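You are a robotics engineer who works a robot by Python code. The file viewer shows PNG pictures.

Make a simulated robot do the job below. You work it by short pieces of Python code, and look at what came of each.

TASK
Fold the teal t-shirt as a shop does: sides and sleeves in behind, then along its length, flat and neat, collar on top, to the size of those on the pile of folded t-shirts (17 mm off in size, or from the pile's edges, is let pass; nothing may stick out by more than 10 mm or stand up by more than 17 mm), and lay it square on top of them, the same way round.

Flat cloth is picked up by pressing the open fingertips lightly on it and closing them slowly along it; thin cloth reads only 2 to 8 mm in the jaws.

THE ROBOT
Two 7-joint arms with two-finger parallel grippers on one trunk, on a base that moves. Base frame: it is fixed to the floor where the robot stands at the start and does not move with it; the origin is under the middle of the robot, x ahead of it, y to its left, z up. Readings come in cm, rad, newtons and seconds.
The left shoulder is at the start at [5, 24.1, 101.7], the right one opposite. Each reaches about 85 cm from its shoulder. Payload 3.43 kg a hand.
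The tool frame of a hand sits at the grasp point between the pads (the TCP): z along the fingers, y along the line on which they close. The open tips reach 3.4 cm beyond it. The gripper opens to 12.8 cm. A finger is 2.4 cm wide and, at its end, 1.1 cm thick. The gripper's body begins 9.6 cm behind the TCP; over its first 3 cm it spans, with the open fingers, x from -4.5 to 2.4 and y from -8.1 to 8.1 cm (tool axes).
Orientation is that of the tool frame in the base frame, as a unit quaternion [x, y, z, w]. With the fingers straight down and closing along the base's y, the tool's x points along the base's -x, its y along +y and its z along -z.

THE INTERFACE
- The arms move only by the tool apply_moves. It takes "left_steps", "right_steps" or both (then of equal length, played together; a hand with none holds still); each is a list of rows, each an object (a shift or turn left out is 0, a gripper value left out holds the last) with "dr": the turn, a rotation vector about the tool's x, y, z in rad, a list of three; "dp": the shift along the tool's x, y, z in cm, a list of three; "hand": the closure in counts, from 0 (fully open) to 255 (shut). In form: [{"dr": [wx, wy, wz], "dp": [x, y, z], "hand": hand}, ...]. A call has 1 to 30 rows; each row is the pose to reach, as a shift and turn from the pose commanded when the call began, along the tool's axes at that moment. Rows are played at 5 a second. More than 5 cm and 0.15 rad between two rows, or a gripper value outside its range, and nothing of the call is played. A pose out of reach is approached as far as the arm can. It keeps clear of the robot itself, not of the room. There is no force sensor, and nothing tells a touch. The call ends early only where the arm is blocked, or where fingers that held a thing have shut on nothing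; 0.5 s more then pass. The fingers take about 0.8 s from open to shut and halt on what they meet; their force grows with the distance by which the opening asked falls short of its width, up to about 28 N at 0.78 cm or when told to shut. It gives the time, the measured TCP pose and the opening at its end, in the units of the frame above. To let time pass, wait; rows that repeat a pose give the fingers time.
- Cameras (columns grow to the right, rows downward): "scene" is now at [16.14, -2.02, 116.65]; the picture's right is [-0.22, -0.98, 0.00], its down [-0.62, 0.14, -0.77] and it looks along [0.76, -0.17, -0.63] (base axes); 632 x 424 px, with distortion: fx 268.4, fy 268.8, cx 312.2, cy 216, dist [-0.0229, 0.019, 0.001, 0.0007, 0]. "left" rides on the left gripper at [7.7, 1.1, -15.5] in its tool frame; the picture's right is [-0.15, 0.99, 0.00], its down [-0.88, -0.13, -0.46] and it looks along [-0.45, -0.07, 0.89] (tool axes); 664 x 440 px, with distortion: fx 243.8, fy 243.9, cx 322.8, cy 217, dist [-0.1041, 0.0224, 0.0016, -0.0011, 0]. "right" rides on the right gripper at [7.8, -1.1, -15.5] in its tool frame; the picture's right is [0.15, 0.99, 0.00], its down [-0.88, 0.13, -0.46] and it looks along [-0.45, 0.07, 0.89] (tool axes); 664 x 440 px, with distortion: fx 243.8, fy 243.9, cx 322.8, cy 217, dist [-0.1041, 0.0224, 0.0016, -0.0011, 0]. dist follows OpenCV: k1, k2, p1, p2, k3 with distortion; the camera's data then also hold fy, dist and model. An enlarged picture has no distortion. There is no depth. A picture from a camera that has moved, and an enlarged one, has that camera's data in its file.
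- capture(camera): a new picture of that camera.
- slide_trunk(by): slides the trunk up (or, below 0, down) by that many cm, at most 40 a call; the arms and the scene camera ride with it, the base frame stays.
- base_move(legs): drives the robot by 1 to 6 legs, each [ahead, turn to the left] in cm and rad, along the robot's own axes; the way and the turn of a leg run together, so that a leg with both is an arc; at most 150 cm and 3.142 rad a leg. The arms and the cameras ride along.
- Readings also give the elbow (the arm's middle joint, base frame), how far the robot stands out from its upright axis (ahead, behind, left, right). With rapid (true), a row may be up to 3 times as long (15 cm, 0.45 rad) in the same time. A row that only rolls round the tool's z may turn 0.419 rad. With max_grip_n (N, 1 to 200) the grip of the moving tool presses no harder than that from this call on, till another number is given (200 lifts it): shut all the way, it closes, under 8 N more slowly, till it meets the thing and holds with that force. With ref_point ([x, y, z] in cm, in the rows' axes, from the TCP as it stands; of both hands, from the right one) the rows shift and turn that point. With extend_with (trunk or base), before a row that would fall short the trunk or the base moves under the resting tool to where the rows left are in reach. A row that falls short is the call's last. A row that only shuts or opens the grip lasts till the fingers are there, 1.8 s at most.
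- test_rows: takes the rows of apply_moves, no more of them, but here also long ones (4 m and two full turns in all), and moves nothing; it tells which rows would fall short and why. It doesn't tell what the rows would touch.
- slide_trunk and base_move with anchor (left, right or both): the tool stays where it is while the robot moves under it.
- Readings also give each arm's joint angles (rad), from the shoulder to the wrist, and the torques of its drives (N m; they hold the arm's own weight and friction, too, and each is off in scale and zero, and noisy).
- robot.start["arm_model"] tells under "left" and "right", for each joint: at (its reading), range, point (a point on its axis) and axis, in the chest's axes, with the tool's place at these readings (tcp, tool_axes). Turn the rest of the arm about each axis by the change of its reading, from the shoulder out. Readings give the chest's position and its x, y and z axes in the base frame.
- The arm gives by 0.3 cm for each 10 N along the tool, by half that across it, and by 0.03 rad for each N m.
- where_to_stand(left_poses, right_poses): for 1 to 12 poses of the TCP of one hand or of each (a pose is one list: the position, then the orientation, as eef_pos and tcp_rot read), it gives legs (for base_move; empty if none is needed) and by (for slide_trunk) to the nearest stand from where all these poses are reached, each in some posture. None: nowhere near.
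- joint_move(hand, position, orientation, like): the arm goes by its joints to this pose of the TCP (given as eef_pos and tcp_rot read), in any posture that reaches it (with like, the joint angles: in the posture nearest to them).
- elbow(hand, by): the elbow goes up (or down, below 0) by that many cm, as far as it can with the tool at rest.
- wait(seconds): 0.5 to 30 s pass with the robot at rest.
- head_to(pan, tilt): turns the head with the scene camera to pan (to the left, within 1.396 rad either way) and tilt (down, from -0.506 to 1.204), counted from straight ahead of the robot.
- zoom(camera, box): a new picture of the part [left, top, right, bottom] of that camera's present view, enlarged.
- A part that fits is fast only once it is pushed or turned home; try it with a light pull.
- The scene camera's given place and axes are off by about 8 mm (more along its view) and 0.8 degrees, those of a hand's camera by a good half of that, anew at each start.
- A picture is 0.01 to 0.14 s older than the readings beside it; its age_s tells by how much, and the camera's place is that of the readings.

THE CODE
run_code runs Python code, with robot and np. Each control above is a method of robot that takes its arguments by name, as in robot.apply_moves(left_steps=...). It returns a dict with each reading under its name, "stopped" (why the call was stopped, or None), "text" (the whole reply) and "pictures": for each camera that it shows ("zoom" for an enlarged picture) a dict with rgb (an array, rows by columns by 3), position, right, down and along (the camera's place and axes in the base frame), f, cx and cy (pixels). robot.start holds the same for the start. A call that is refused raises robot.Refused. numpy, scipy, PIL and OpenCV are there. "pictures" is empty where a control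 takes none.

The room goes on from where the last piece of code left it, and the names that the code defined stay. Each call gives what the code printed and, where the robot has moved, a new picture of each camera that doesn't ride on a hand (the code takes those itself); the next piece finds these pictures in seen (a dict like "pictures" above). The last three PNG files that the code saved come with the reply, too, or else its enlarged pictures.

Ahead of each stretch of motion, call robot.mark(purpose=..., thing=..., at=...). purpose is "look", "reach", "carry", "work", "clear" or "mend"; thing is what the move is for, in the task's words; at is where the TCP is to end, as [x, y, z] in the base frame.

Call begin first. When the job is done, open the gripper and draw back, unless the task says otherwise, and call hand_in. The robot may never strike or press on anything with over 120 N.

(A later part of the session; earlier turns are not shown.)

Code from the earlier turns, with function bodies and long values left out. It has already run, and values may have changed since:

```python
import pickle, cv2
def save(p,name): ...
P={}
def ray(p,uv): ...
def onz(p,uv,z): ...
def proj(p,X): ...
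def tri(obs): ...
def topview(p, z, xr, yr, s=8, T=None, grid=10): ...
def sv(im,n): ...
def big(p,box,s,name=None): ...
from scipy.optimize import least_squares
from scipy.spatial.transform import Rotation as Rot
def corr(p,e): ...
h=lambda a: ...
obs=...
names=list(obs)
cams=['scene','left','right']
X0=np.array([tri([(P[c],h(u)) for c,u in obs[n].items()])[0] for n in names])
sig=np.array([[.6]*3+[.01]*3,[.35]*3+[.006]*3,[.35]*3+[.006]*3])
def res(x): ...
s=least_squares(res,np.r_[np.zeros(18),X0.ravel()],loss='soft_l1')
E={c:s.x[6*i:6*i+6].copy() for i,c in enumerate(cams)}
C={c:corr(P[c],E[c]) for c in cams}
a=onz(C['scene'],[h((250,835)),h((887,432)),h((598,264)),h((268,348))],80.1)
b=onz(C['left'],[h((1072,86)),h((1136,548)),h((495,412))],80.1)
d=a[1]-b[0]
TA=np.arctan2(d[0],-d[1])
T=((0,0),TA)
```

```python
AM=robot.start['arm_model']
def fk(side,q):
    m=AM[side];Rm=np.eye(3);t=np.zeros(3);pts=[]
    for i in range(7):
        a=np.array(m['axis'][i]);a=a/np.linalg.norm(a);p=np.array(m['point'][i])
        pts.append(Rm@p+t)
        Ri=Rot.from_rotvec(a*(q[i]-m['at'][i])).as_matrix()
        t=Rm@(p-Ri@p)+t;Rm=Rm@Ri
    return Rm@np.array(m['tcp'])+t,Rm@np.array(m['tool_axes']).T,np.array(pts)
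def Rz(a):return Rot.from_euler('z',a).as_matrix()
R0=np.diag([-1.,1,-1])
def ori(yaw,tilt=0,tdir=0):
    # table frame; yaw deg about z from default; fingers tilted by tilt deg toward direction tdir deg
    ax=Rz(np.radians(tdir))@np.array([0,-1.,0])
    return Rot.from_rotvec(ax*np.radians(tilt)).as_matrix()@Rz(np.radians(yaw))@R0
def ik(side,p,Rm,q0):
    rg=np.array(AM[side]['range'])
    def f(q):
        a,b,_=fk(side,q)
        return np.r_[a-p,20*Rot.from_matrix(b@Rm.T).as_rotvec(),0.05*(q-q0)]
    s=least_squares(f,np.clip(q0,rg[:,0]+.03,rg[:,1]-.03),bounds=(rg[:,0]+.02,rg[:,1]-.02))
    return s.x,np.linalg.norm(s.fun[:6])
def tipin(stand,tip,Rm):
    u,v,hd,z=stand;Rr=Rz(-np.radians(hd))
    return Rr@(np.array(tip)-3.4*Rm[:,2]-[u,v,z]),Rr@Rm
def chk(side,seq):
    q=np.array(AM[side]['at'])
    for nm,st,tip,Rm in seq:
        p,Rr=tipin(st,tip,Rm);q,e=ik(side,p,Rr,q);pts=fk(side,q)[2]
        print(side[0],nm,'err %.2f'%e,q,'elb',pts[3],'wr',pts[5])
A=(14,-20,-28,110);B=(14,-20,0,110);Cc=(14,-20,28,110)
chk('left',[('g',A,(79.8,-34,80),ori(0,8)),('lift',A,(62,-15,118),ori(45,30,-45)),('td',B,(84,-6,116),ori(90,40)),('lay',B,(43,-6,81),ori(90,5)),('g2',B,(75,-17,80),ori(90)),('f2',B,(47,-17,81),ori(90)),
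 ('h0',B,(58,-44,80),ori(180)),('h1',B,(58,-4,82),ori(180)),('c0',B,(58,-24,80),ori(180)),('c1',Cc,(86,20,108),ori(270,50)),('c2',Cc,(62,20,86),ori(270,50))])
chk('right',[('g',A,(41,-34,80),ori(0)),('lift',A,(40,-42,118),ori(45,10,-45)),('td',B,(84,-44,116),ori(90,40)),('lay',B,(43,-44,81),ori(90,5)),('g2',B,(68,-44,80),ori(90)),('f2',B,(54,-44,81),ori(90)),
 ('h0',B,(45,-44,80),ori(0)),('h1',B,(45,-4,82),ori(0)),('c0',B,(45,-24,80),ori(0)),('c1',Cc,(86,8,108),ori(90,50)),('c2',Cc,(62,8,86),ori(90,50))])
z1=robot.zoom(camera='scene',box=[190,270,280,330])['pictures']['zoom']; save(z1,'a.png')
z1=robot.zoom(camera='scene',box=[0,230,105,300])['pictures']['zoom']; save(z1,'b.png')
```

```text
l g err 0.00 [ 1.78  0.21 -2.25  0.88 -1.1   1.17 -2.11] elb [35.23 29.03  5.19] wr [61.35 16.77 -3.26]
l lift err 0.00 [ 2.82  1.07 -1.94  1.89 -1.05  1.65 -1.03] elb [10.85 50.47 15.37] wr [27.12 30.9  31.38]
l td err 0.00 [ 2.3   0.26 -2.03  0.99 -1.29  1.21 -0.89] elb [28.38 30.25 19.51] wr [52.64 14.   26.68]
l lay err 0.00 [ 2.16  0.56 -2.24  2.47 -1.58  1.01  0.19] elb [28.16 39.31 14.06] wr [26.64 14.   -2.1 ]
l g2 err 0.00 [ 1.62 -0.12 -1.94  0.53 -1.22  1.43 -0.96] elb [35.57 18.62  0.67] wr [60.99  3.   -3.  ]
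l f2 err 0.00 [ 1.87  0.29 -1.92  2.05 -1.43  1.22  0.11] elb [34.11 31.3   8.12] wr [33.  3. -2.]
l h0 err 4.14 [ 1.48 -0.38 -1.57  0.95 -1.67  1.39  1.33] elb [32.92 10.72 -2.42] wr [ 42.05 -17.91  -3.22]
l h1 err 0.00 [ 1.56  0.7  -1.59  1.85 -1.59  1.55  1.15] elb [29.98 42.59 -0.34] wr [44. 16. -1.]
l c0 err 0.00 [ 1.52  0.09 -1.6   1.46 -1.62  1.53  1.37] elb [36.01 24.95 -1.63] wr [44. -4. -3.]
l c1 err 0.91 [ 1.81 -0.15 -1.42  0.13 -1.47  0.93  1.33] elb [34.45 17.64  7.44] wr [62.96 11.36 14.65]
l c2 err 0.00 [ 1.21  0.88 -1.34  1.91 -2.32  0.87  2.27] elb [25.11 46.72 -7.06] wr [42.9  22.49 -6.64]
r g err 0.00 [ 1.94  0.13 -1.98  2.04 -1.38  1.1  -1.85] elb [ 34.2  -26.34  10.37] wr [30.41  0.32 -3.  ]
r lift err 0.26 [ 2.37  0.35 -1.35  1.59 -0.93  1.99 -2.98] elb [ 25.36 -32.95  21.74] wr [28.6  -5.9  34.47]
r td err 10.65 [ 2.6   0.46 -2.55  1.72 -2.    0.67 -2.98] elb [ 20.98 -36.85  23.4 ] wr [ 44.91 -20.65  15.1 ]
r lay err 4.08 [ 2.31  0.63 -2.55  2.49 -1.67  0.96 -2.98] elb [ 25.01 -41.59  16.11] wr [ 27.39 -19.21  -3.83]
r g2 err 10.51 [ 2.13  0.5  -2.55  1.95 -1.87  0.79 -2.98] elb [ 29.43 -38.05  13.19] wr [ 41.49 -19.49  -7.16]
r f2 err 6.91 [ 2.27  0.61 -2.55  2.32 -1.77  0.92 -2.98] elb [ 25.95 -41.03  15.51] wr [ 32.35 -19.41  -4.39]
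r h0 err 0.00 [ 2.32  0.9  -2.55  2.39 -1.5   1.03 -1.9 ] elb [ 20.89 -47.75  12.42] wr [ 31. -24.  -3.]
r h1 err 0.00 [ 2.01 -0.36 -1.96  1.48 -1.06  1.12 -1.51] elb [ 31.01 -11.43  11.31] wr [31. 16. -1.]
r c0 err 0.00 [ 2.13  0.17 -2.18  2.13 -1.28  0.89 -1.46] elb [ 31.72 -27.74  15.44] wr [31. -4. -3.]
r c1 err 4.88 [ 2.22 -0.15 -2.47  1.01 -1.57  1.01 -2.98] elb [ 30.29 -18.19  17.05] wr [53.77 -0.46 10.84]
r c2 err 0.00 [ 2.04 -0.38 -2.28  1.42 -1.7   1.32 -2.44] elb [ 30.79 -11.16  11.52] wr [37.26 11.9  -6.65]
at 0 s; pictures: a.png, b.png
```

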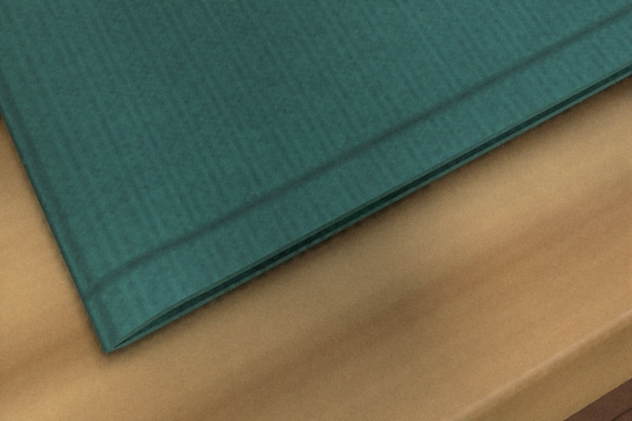

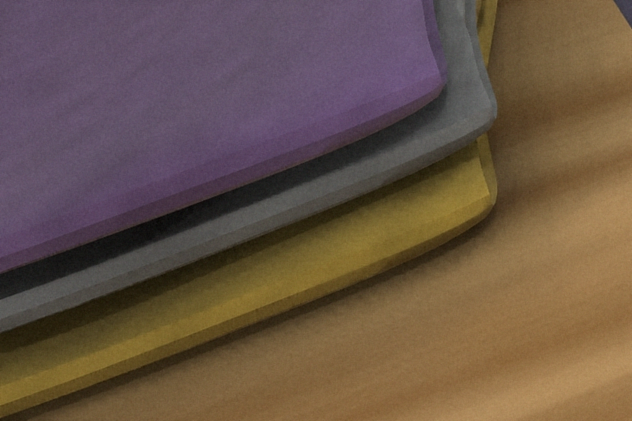

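```python
RT=Rz(TA)
def W(p):return RT@np.array(p,float)          # table frame -> base frame
def Tb(p):return np.array(p,float)@RT          # base frame -> table frame
S={}
def upd(r,reset=False):
    S['r']=r
    for sd in('left','right'):
        S[sd]=(Tb(r[sd+'_eef_pos']),RT.T@Rot.from_quat(r[sd+'_tcp_rot']).as_matrix())
        if reset:S['c'+sd]=S[sd]
def tip(sd,cmd=False):
    p,Rm=S[('c' if cmd else '')+sd];return p+3.4*Rm[:,2]
def show(r=None):
    r=r or S['r'];x,y,hd=r['robot x, y, heading']
    print('t',r['t'],'stopped',r['stopped'],'stand',Tb([x,y,0])[:2],round(np.degrees(hd-TA),1),'chest z',r['chest position'][2],'out',r['stands out'])
    for sd in('left','right'):
        print(' ',sd,'tip',tip(sd),'cmd',tip(sd,1),'w',r[sd+'_width'],'elb',Tb(r[sd+'_elbow']),'q',np.array(r[sd+'_joint angles']),'tq',np.array(r[sd+'_joint torques']))
ALL=[]
def cap(c,box=None):
    r=robot.capture(camera=c) if box is None else robot.zoom(camera=c,box=[int(b) for b in box])
    p=dict(r['pictures'][c if box is None else 'zoom']);p['cam']=c;ALL.append(p);return p
def cc(p):return corr(p,E[p['cam']])
def land(st,legs):
    u,v,a=st
    for d,t in legs:
        ch=d if abs(t)<1e-6 else 2*d/t*np.sin(t/2)
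        u+=ch*np.cos(a+t/2);v+=ch*np.sin(a+t/2);a+=t
    return u,v,np.degrees(a)
legs=[[7,-0.85],[11.5,0],[7,0.76]]
print(land((-0.17,0.15,-TA),legs))
robot.mark(purpose='reach',thing='teal t-shirt',at=list(W([41,-34,84])))
r=robot.slide_trunk(by=9);upd(r,True);show()
r=robot.base_move(legs=legs);upd(r,True);show();print(r['text'])
```

```text
(np.float64(12.54233641451835), np.float64(-20.93097317402361), np.float64(-27.879442674260027))
t 1.6 stopped None stand [-0.17  0.15] -22.8 chest z 110.73 out [38.0, 28.0, 45.0, 48.0]
  left tip [ 30.55  -0.65 114.56] cmd [ 30.55  -0.65 114.56] w 12.8 elb [ 31.42  28.69 135.  ] q [ 2.67  0.55 -1.79  1.81 -0.58  1.74 -1.9 ] tq [ 7.35 -0.92  4.14 -4.55  0.13  0.1  -0.02]
  right tip [ 25.54 -27.14 108.95] cmd [ 25.54 -27.14 108.95] w 12.8 elb [  3.13 -46.63 130.8 ] q [ 2.49  0.67 -1.82  1.87 -0.8   1.7  -1.98] tq [ 8.74 -3.44  4.76 -4.06  0.09  0.22 -0.04]
t 7.1 stopped None stand [ 12.49 -21.19] -28.1 chest z 110.73 out [38.0, 28.0, 45.0, 48.0]
  left tip [ 43.06 -24.46 114.64] cmd [ 43.06 -24.46 114.64] w 12.8 elb [ 46.8    4.58 135.  ] q [ 2.67  0.55 -1.78  1.81 -0.58  1.74 -1.9 ] tq [ 6.87 -0.93  3.6  -4.41 -0.04  0.11  0.  ]
  right tip [ 35.59 -50.36 109.01] cmd [ 35.59 -50.36 109.01] w 12.8 elb [ 11.49 -67.58 130.8 ] q [ 2.49  0.67 -1.82  1.87 -0.8   1.7  -1.98] tq [ 8.56 -2.86  4.8  -3.8  -0.01  0.02  0.  ]
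t: 7.1
left_eef_pos: [49.17, -5.93, 118.04]
left_tcp_rot: [0.046, 0.999, 0.0, -0.001]
left_width: 12.8
left_joint angles: [2.667, 0.548, -1.785, 1.808, -0.583, 1.738, -1.895]
left_joint torques: [6.87, -0.93, 3.6, -4.41, -0.04, 0.11, 0.0]
left_elbow: [41.4, 22.3, 135.0]
right_eef_pos: [52.27, -32.7, 112.41]
right_tcp_rot: [0.048, 0.999, 0.0, 0.001]
right_width: 12.8
right_joint angles: [2.489, 0.665, -1.82, 1.868, -0.798, 1.698, -1.981]
right_joint torques: [8.56, -2.86, 4.8, -3.8, -0.01, 0.02, 0.0]
right_elbow: [36.7, -57.9, 130.8]
trunk travel left (down, up): [-27.9, 12.2]
robot x, y, heading: [19.71, -14.72, -0.094]
stands out: [38.0, 28.0, 45.0, 48.0]
chest position: [19.84, -14.36, 110.73]
chest axes: [[0.9954, -0.0956, 0.0001], [0.0956, 0.9954, 0.0002], [-0.0001, -0.0001, 1.0]]
head pan, tilt: [-0.218, 0.686]
at 7 s; pictures: scene
```

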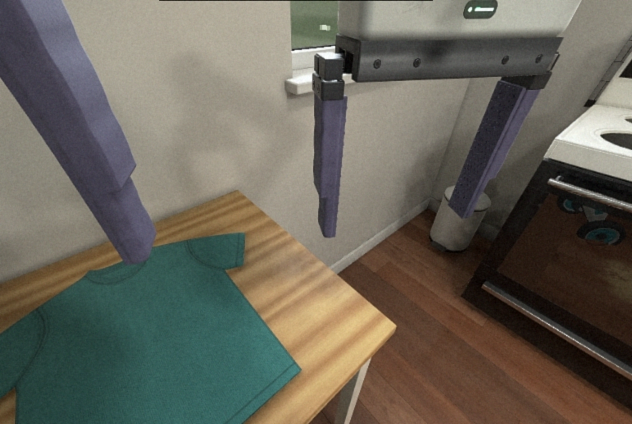

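```python
for c in cams: P[c]['cam']=c
P1={c:cap(c) for c in cams}
robot.mark(purpose='look',thing='teal t-shirt and the pile',at=list(S['r']['right_eef_pos']))
r=robot.head_to(pan=0.55,tilt=1.0);upd(r)
P1['scene2']=cap('scene')
big(P1['left'],(0,0,664,440),2,'a.png');big(P1['right'],(0,0,664,440),2,'b.png');big(P1['scene2'],(0,0,632,424),2,'c.png')
```

```text
at 9 s; pictures: scene, a.png, b.png, c.png
```

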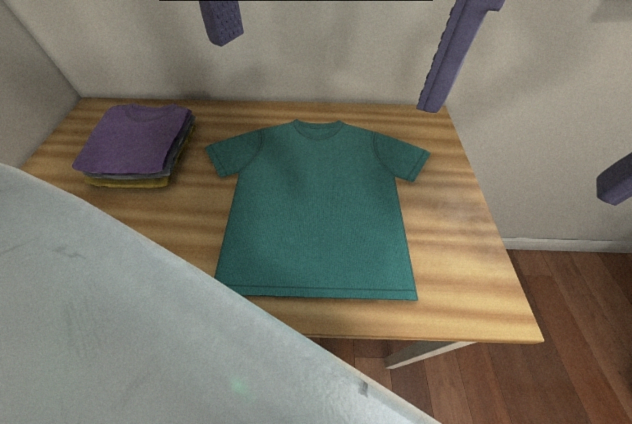

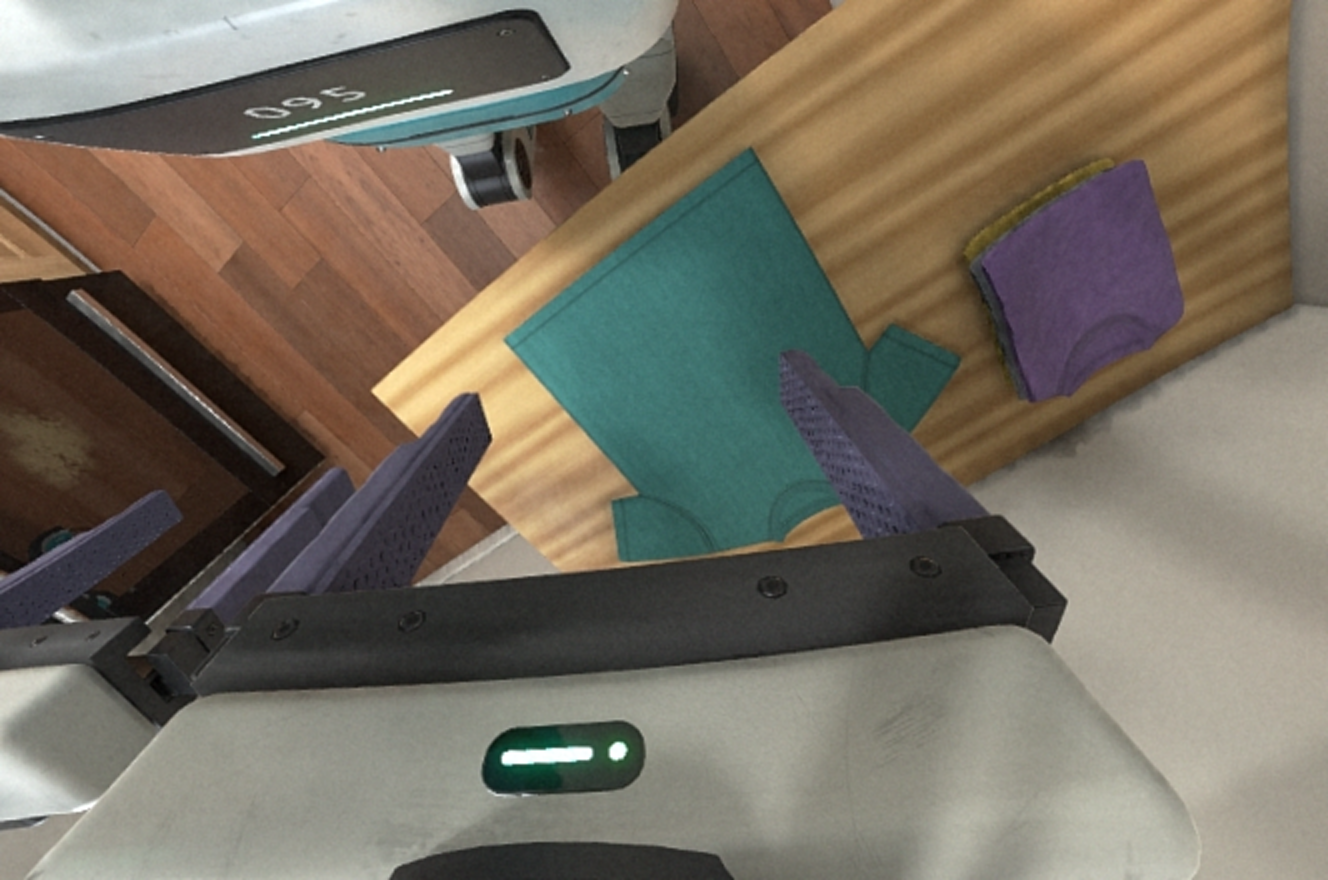

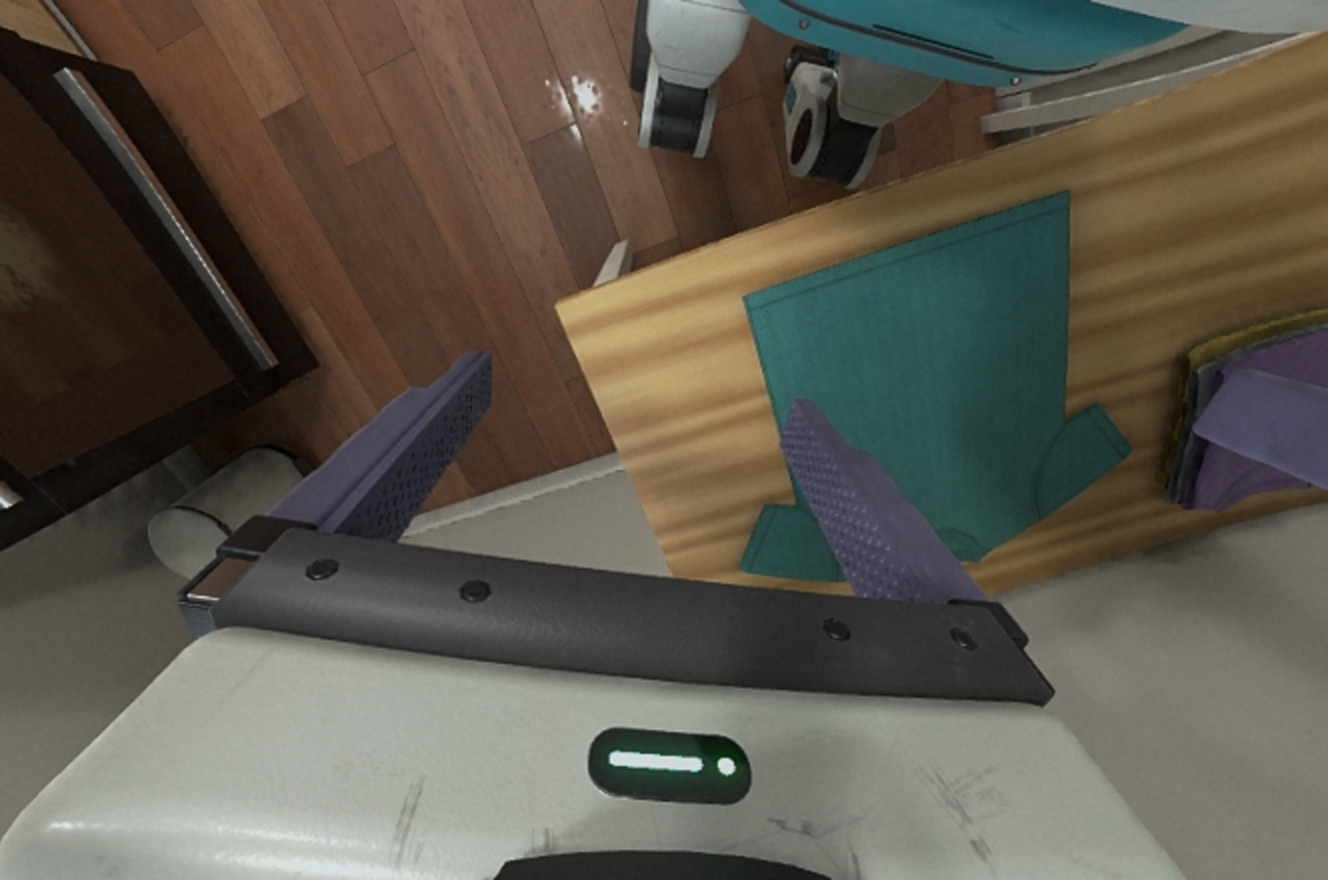

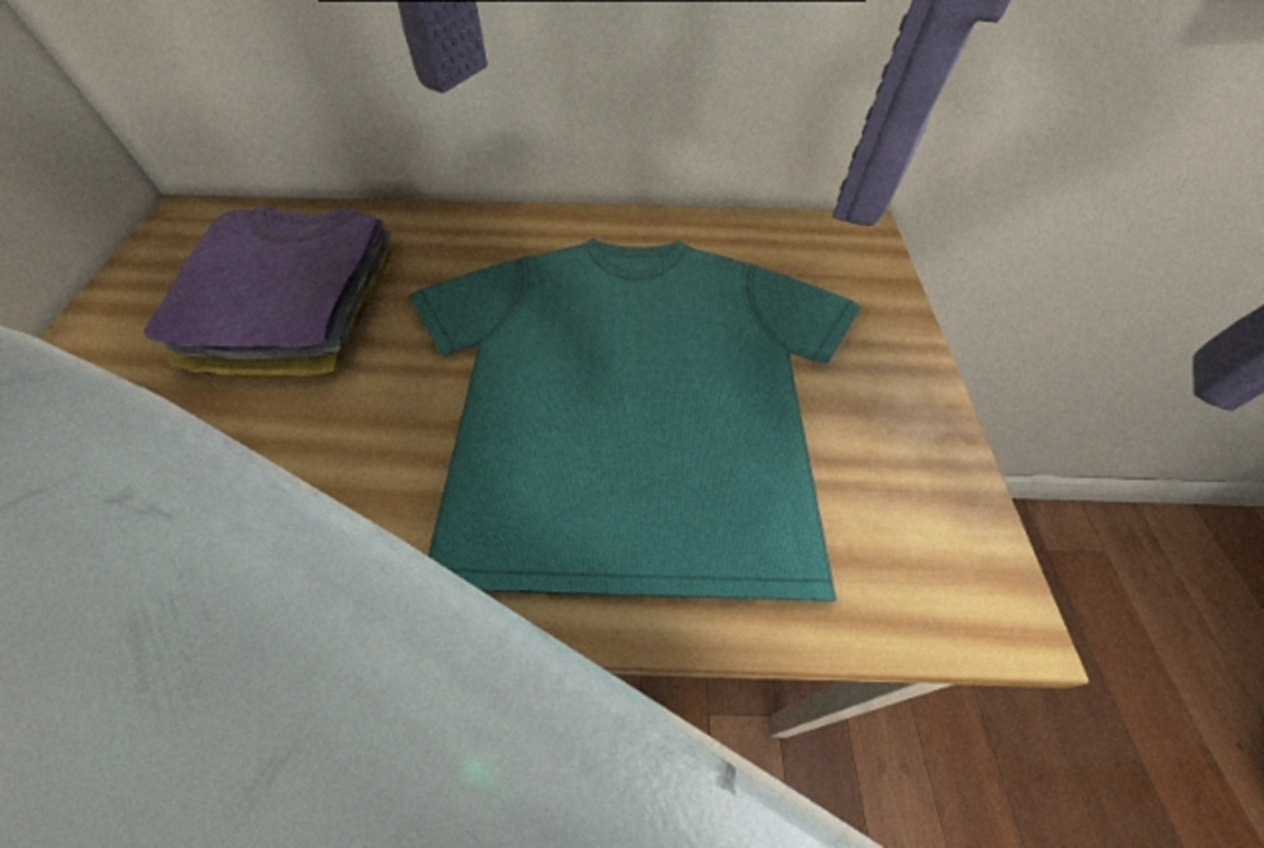

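```python
V={'s0':P['scene'],'l0':P['left'],'r0':P['right'],'s1':P1['scene'],'l1':P1['left'],'r1':P1['right'],'s2':P1['scene2']}
def teal(p):
    f=p['rgb'].astype(np.float32)+4
    return (f[...,1]-f[...,0])/(f[...,1]+f[...,0])
def sub(p,uv,w=4):
    f=p['rgb'].astype(np.float32); g=cv2.GaussianBlur(f[...,0]-0.5*f[...,1],(0,0),0.7)
    c=np.array([[uv]],np.float32)
    o=cv2.cornerSubPix(g,c.copy(),(w,w),(-1,-1),(3,40,0.01))[0,0]
    return o if np.linalg.norm(o-uv)<2 else np.array(uv)
O={'hemL':dict(l0=(620,406),r0=(884,409),s0=(413,638),l1=(752,148),r1=(1069,190)),
'hemR':dict(r0=(534,487),s0=(738,463),s1=(602,740),l1=(504,340),r1=(743,297),s2=(835,601)),
'slLt':dict(l1=(962,358),r1=(1132,451),s2=(409,296)),
'slLb':dict(l1=(892,323),r1=(1097,402),s2=(441,355)),
'slRt':dict(s0=(620,312),s1=(489,465),l1=(619,561),r1=(740,570),s2=(860,305)),
'slRb':dict(s1=(487,535),l1=(612,501),r1=(764,505),s2=(828,363)),
'apR':dict(s0=(598,352),s1=(450,540),l1=(640,495),s2=(791,353)),
'apL':dict(s0=(328,449),l1=(869,352),s2=(476,346)),
'colL':dict(s0=(384,343),s2=(592,238),r1=(979,561)),
'colR':dict(s0=(463,321),s2=(679,240),l1=(783,541)),
'tFL':dict(l0=(1136,548),r0=(1215,665),l1=(1293,305),s2=(162,195)),
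'tNR':dict(s0=(887,432),s1=(793,651),l1=(372,389),r1=(555,304),s2=(1088,680)),
'tFR':dict(s0=(598,264),s1=(479,381),s2=(890,210)),
'legR':dict(l0=(480,362),r0=(540,310),s0=(740,738)),
'legL':dict(l0=(790,175),r0=(913,225),r1=(982,125)),
'ovh':dict(l0=(213,525),r0=(170,408),s0=(1030,498),l1=(281,470),r1=(268,367),s1=(968,574)),
'ovc':dict(l0=(263,508),r0=(230,402),s0=(980,527),r1=(317,364),s1=(924,592)),
}
OB={n:{k:(sub(V[k],np.array(h(u))) if n[:2] in('he','sl','ap','co') else np.array(h(u))) for k,u in o.items()} for n,o in O.items()}
def ba(V,OB,extra=None,pr=True):
    names=list(OB)
    X0=np.array([tri([(cc(V[k]),u) for k,u in OB[n].items()])[0] for n in names])
    def res(x,rep=False):
        Ee=x[:18].reshape(3,6);X=x[18:].reshape(-1,3);r=[(Ee/sig).ravel()]
        Cv={k:corr(p,Ee[cams.index(p['cam'])]) for k,p in V.items()}
        for n,Xi in zip(names,X):
            rr={}
            for k,u in OB[n].items():
                e=(proj(Cv[k],Xi)[0]-u);rr[k]=np.round(e,1).tolist();r.append(e/(0.5 if n[:2] in('he','sl','ap','co') else 1.2))
            if n[:3]=='leg': r.append([Xi[2]/0.5])
            if rep:print(n,Tb(Xi),rr)
        zs=np.array([Xi[2] for n,Xi in zip(names,X) if n[:2] in('he','sl','ap','co')]);r.append((zs-zs.mean())/.15)
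        if extra:r.append(extra(Ee))
        return np.concatenate(r)
    s=least_squares(res,np.r_[np.concatenate([E[c] for c in cams]),X0.ravel()],loss='soft_l1')
    if pr:print(s.cost);print(s.x[:18].reshape(3,6)*[1,1,1,57.3,57.3,57.3]);res(s.x,True)
    return {c:s.x[6*i:6*i+6].copy() for i,c in enumerate(cams)},dict(zip(names,s.x[18:].reshape(-1,3)))
E,XP=ba(V,OB)
ZP={'s':cap('scene',(60,90,210,195)),'l':cap('left',(455,70,665,210)),'r':cap('right',(530,140,664,270))}
save(ZP['s'],'a.png');save(ZP['l'],'b.png');save(ZP['r'],'c.png')
```

```text
17.1471108464482
[[ 0.94  0.21  0.51  0.25  0.25 -0.39]
 [ 0.28  0.06 -0.11 -0.04  0.38 -0.31]
 [-0.05 -0.16 -0.1   0.38  0.48 -0.28]]
hemL [39.58 -8.51 79.89] {'l0': [-0.1, 0.1], 'r0': [-0.3, 0.3], 's0': [-0.8, 0.2], 'l1': [-0.2, 0.1], 'r1': [-0.0, -0.3]}
hemR [ 39.89 -41.66  79.79] {'r0': [0.0, 0.1], 's0': [-0.0, -0.3], 's1': [0.2, -0.1], 'l1': [0.2, -0.1], 'r1': [0.1, -0.3], 's2': [0.1, 0.0]}
slLt [73.26  1.24 79.88] {'l1': [-0.0, -0.1], 'r1': [0.1, 0.4], 's2': [0.0, 0.1]}
slLb [64.23 -4.44 79.91] {'l1': [0.0, 0.0], 'r1': [-0.3, -0.3], 's2': [-0.2, -0.2]}
slRt [ 73.66 -50.71  79.9 ] {'s0': [0.1, 0.1], 's1': [0.1, 0.2], 'l1': [0.3, 0.1], 'r1': [0.2, 0.1], 's2': [0.2, 0.0]}
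slRb [ 64.48 -45.21  79.91] {'s1': [0.4, -0.3], 'l1': [0.1, 0.0], 'r1': [0.1, -0.0], 's2': [-0.3, 0.2]}
apR [ 65.92 -41.57  79.9 ] {'s0': [0.1, -0.1], 's1': [0.3, 0.2], 'l1': [0.3, -0.0], 's2': [-0.0, -0.1]}
apL [65.59 -8.04 79.86] {'s0': [-0.1, -0.2], 'l1': [0.1, -0.2], 's2': [0.2, 0.0]}
colL [ 84.52 -19.34  79.89] {'s0': [-0.0, 0.3], 's2': [0.4, -0.1], 'r1': [0.3, 0.0]}
colR [ 84.5  -30.02  79.92] {'s0': [-0.2, 0.3], 's2': [-0.2, -0.0], 'l1': [-0.4, 0.3]}
tFL [91.66 39.69 79.81] {'l0': [-0.1, 0.3], 'r0': [-0.4, -0.2], 'l1': [0.3, -0.6], 's2': [0.2, -0.4]}
tNR [ 34.59 -59.45  79.31] {'s0': [-0.1, -0.7], 's1': [-0.2, 0.2], 'l1': [-0.2, 0.3], 'r1': [-0.5, 0.1], 's2': [-0.4, 0.5]}
tFR [ 93.67 -59.65  78.66] {'s0': [-0.2, 0.1], 's1': [-1.1, -0.6], 's2': [0.7, 0.9]}
legR [ 36.92 -55.45  -0.04] {'l0': [0.1, -0.8], 'r0': [1.0, -0.2], 's0': [0.7, -1.1]}
legL [37.63 35.21 -0.02] {'l0': [0.0, 0.2], 'r0': [-0.2, -0.2], 'r1': [0.3, 0.0]}
ovh [  31.29 -144.75   20.7 ] {'l0': [-0.1, -0.3], 'r0': [-0.4, -0.4], 's0': [-0.8, 0.6], 'l1': [-1.0, 0.3], 'r1': [1.0, -0.5], 's1': [0.0, -2.6]}
ovc [  36.74 -145.51    4.61] {'l0': [-0.4, -0.7], 'r0': [-0.7, -0.2], 's0': [0.2, 0.1], 'r1': [0.7, 0.6], 's1': [-0.5, -0.1]}
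Traceback (most recent call last):
  File "code11", line 49, in <module>
    ZP={'s':cap('scene',(60,90,210,195)),'l':cap('left',(455,70,665,210)),'r':cap('right',(530,140,664,270))}
                                             ~~~^^^^^^^^^^^^^^^^^^^^^^^^^
  File "code9", line 20, in cap
    r=robot.capture(camera=c) if box is None else robot.zoom(camera=c,box=[int(b) for b in box])
                                                  ~~~~~~~~~~^^^^^^^^^^^^^^^^^^^^^^^^^^^^^^^^^^^^
Refused: 665 is not a number from 0 to 664
at 9 s; pictures: 022_zoom.png
```

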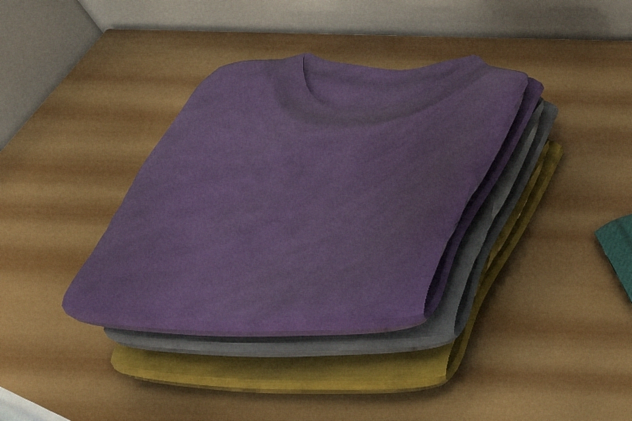

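```python
ZP={'s':ALL[-1],'l':cap('left',(440,70,650,210)),'r':cap('right',(530,140,664,270))}
big(ZP['s'],(0,0,632,421),2,'a.png');big(ZP['l'],(0,0,664,440),2,'b.png');save(ZP['r'],'c.png')
```

```text
at 9 s; pictures: a.png, b.png, c.png
```

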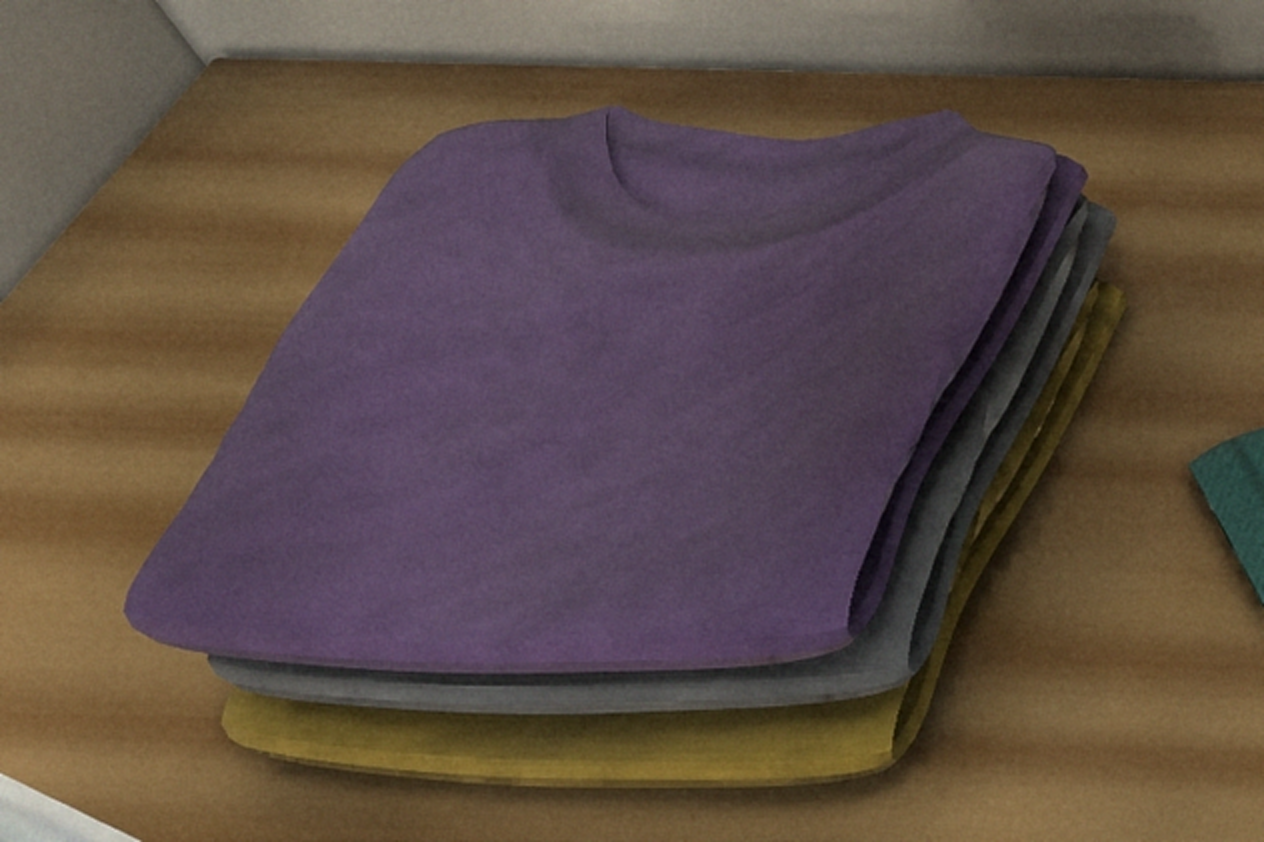

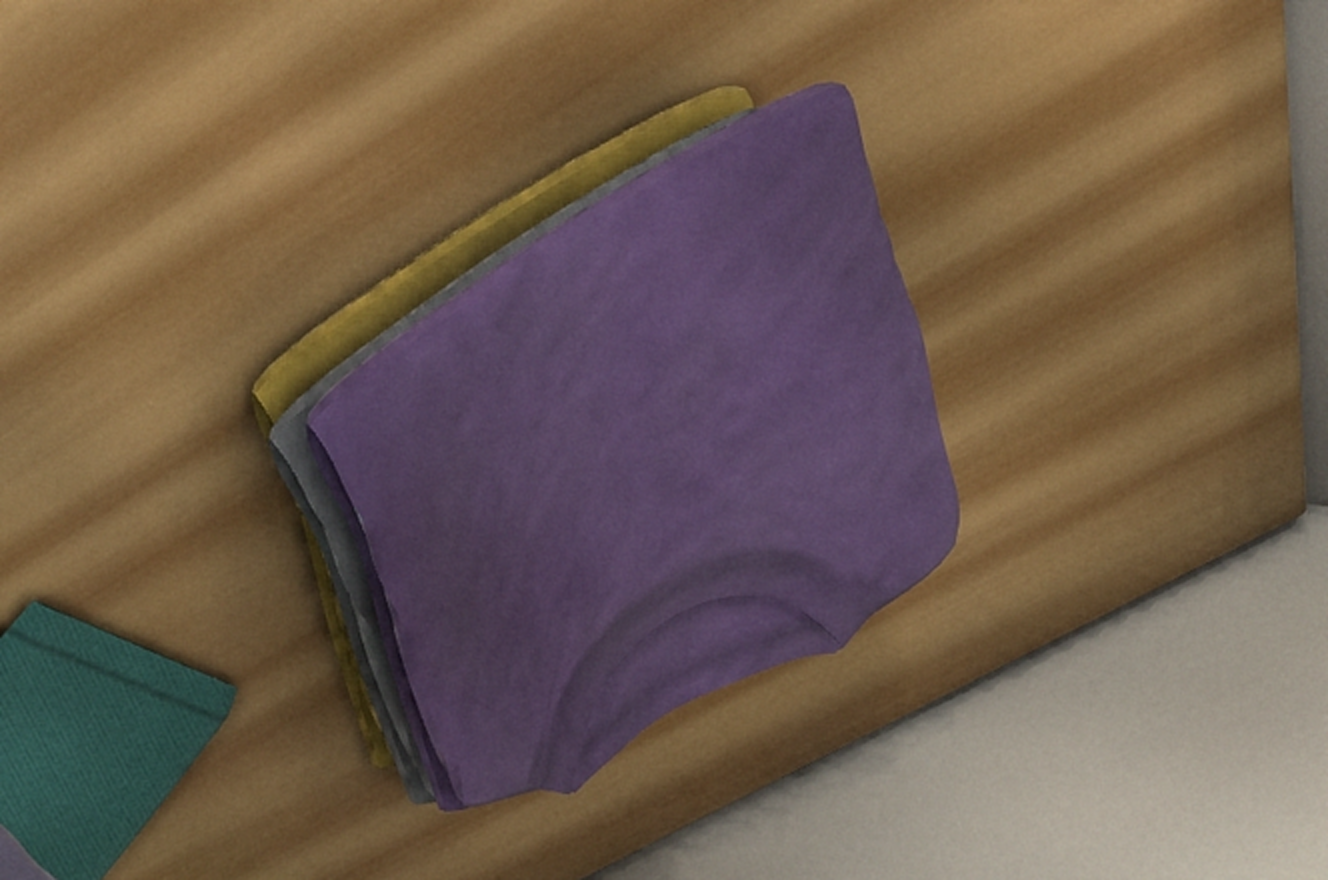

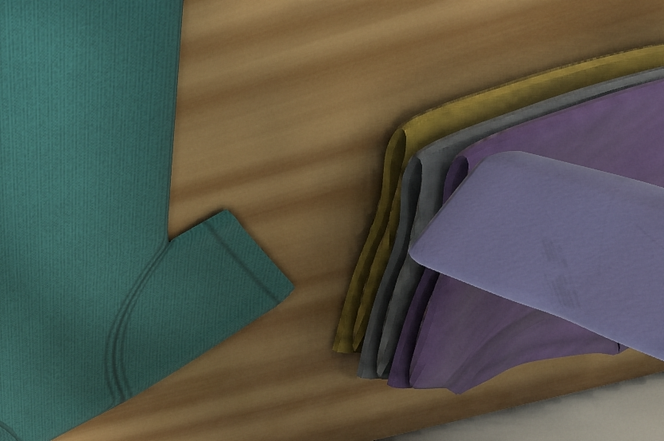

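```python
zs,zl,zr=cc(ZP['s']),cc(ZP['l']),cc(ZP['r'])
pts={'colL':[(zs,h((612,106))),(zl,h((838,652))),(zr,(618,353))],
'colR':[(zs,h((945,111))),(zl,h((574,793))),(zr,(460,393))],
'purNR':[(zs,h((850,625))),(zl,h((308,424))),(zr,(463,155))],
'purNL':[(zs,h((125,606))),(zl,h((848,86)))],
'purFR':[(zs,h((1054,150))),(zl,h((462,806))),(zr,(413,387))],
'purFRlow':[(zs,h((1085,172))),(zl,h((440,810))),(zr,(389,385))],
'purFL':[(zs,h((438,135))),(zl,h((955,545)))],
'greyNR':[(zs,h((910,668))),(zl,h((270,436))),(zr,(416,152))],
'greyFR':[(zs,h((1115,213))),(zl,h((413,801))),(zr,(358,375))],
'yelNR':[(zs,h((892,755))),(zl,h((253,390))),(zr,(402,127))],
'yelFR':[(zs,h((1126,295))),(zl,h((375,765))),(zr,(333,350))],
'yelNL':[(zs,h((222,722))),(zl,h((745,88)))]}
for n,o in pts.items():
    X,e=tri(o);print(n,Tb(X),e)
def tv(p,z,ur,vr,s,grid=5):return topview(cc(p),z,ur,vr,s,T,grid)
sv(np.hstack([tv(ZP['s'],85.0,(56,88),(0,30),20),tv(ZP['l'],85.0,(56,88),(0,30),20)]),'a.png')
```

```text
colL [82.51 19.12 84.71] [0.11, 0.1, 0.09]
colR [82.83  9.32 84.6 ] [0.1, 0.09, 0.07]
purNR [61.56  4.6  85.09] [0.07, 0.05, 0.04]
purNL [61.5  22.08 85.11] [0.08, 0.08]
purFR [80.13  5.03 85.28] [0.11, 0.05, 0.09]
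purFRlow [80.85  4.82 84.06] [0.1, 0.05, 0.07]
purFL [80.5  23.27 84.84] [0.03, 0.03]
greyNR [62.17  4.38 82.88] [0.13, 0.08, 0.17]
greyFR [81.54  4.89 82.03] [0.08, 0.06, 0.04]
yelNR [61.19  5.39 80.83] [0.06, 0.05, 0.03]
yelFR [80.67  5.1  79.78] [0.05, 0.04, 0.03]
yelNL [61.54 22.75 80.87] [0.06, 0.06]
at 9 s; pictures: a.png
```

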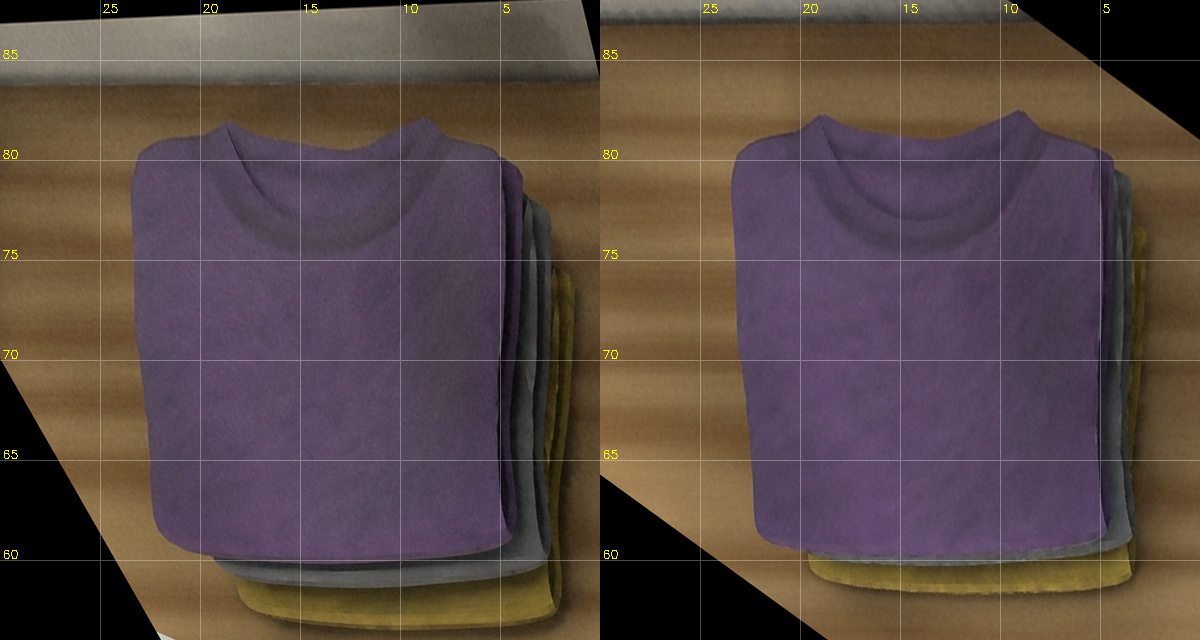

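```python
from scipy.interpolate import CubicSpline, PchipInterpolator
from scipy.spatial.transform import RotationSpline, Slerp
def cnt(w):return float(np.clip(255*(1-w/12.8),0,255))
WID={'left':12.8,'right':12.8}
def curve(sd,wps,ts=None,kind='pchip'):
    """wps: list of (tip, R or None, width or None); starts at the commanded pose"""
    tips=[tip(sd,1)];Rs=[S['c'+sd][1]];ws=[WID[sd]]
    for w in wps:
        w=list(w)+[None]*(3-len(w))
        tips.append(np.array(w[0],float) if w[0] is not None else tips[-1]);Rs.append(w[1] if w[1] is not None else Rs[-1]);ws.append(w[2] if w[2] is not None else ws[-1])
    ts=np.linspace(0,1,len(tips)) if ts is None else np.r_[0,ts]
    pf=PchipInterpolator(ts,np.array(tips)) if kind=='pchip' else CubicSpline(ts,np.array(tips),bc_type='natural')
    rf=Slerp(ts,Rot.from_matrix(np.array(Rs)))
    return lambda s:(pf(s),rf(min(max(s,0),1)).as_matrix(),float(np.interp(s,ts,ws)))
def ease(t,a=0.25):
    t=np.asarray(t,float);k=1/(1-a)
    return np.where(t<a,k*t*t/(2*a),np.where(t>1-a,1-k*(1-t)**2/(2*a),k*(t-a/2)))
def sample(fs,vmax=4.0,wmax=0.14,n=None,a=0.25):
    for N in ([n] if n else range(2,200)):
        ss=ease(np.arange(N+1)/N,a) if a else np.arange(N+1)/N;ok=True;out={}
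        for sd,f in fs.items():
            L=[f(float(s)) for s in ss];L=[(t-3.4*Rm[:,2],Rm,w) for t,Rm,w in L];out[sd]=L[1:]
            for (p,Ra,_),(q,Rb,_) in zip(L,L[1:]):
                if np.linalg.norm(q-p)>vmax or Rot.from_matrix(Ra.T@Rb).magnitude()>wmax: ok=False
        if ok or n:return out
def mkrows(sd,L):
    pc,Rc=S['c'+sd]
    return [dict(dp=(Rc.T@(p-pc)).tolist(),dr=Rot.from_matrix(Rc.T@Rm).as_rotvec().tolist(),**({'hand':cnt(w)} if abs(w-WID[sd])>1e-6 or any(abs(x[2]-WID[sd])>1e-6 for x in L) else {})) for p,Rm,w in L]
def test(out):
    N=len(next(iter(out.values())));idx=np.unique(np.round(np.linspace(0,N-1,min(N,30))).astype(int))
    r=robot.test_rows(**{sd+'_steps':mkrows(sd,[L[i] for i in idx]) for sd,L in out.items()});print('TEST',N,'rows:',r['text'][:900]);return r
def play(out,quiet=False,**kw):
    N=len(next(iter(out.values())))
    for i in range(0,N,30):
        r=robot.apply_moves(**{sd+'_steps':mkrows(sd,L[i:i+30]) for sd,L in out.items()},**kw);upd(r)
        for sd,L in out.items():
            p,Rm,w=L[i:i+30][-1];S['c'+sd]=(p,Rm);WID[sd]=w
        bad=[sd for sd in out if np.linalg.norm(S[sd][0]-S['c'+sd][0])>1.0]
        if r['stopped'] or bad:
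            print('!!',r['text'][:700]);upd(r,True);break
    if not quiet:show()
    return r
ZT=79.6
fl=curve('left',[((62,-30,101),ori(-13,5),8),((79.9,-34.0,84),ori(0.5,9),4.4)],kind='cubic')
fr=curve('right',[((40,-41,98),ori(-104),8),((41.3,-34.4,84),ori(-179.5),4.4)],kind='cubic')
out=sample({'left':fl,'right':fr});r=test(out)
```

```text
TEST 26 rows: every row is in reach
at 9 s; pictures: scene
```

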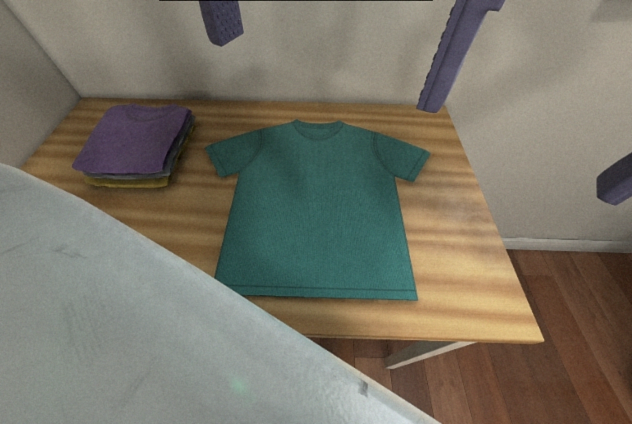

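```python
robot.mark(purpose='reach',thing='teal t-shirt (shoulder and hem, on the side fold line)',at=list(W([41.3,-34.4,83])))
r=play(out)
P2={c:cap(c) for c in cams}
big(P2['left'],(0,0,664,440),2,'a.png');big(P2['right'],(0,0,664,440),2,'b.png')
```

```text
t 14.3 stopped None stand [ 12.5  -21.19] -28.1 chest z 110.77 out [69.0, 28.0, 38.0, 30.0]
  left tip [ 79.92 -34.01  83.97] cmd [ 79.9 -34.   84. ] w 4.4 elb [ 57.77 -10.64 116.9 ] q [ 1.81  0.26 -2.18  0.88 -1.16  1.24 -2.12] tq [17.05  0.03  3.97 -2.74 -0.16 -0.18  0.04]
  right tip [ 41.31 -34.32  84.03] cmd [ 41.3 -34.4  84. ] w 4.4 elb [ 26.78 -48.4  133.3 ] q [ 2.45 -0.16 -2.3   1.98 -0.66  0.68  0.82] tq [ 8.24  3.64  2.44 -3.53 -0.08  0.2   0.  ]
at 14 s; pictures: scene, a.png, b.png
```

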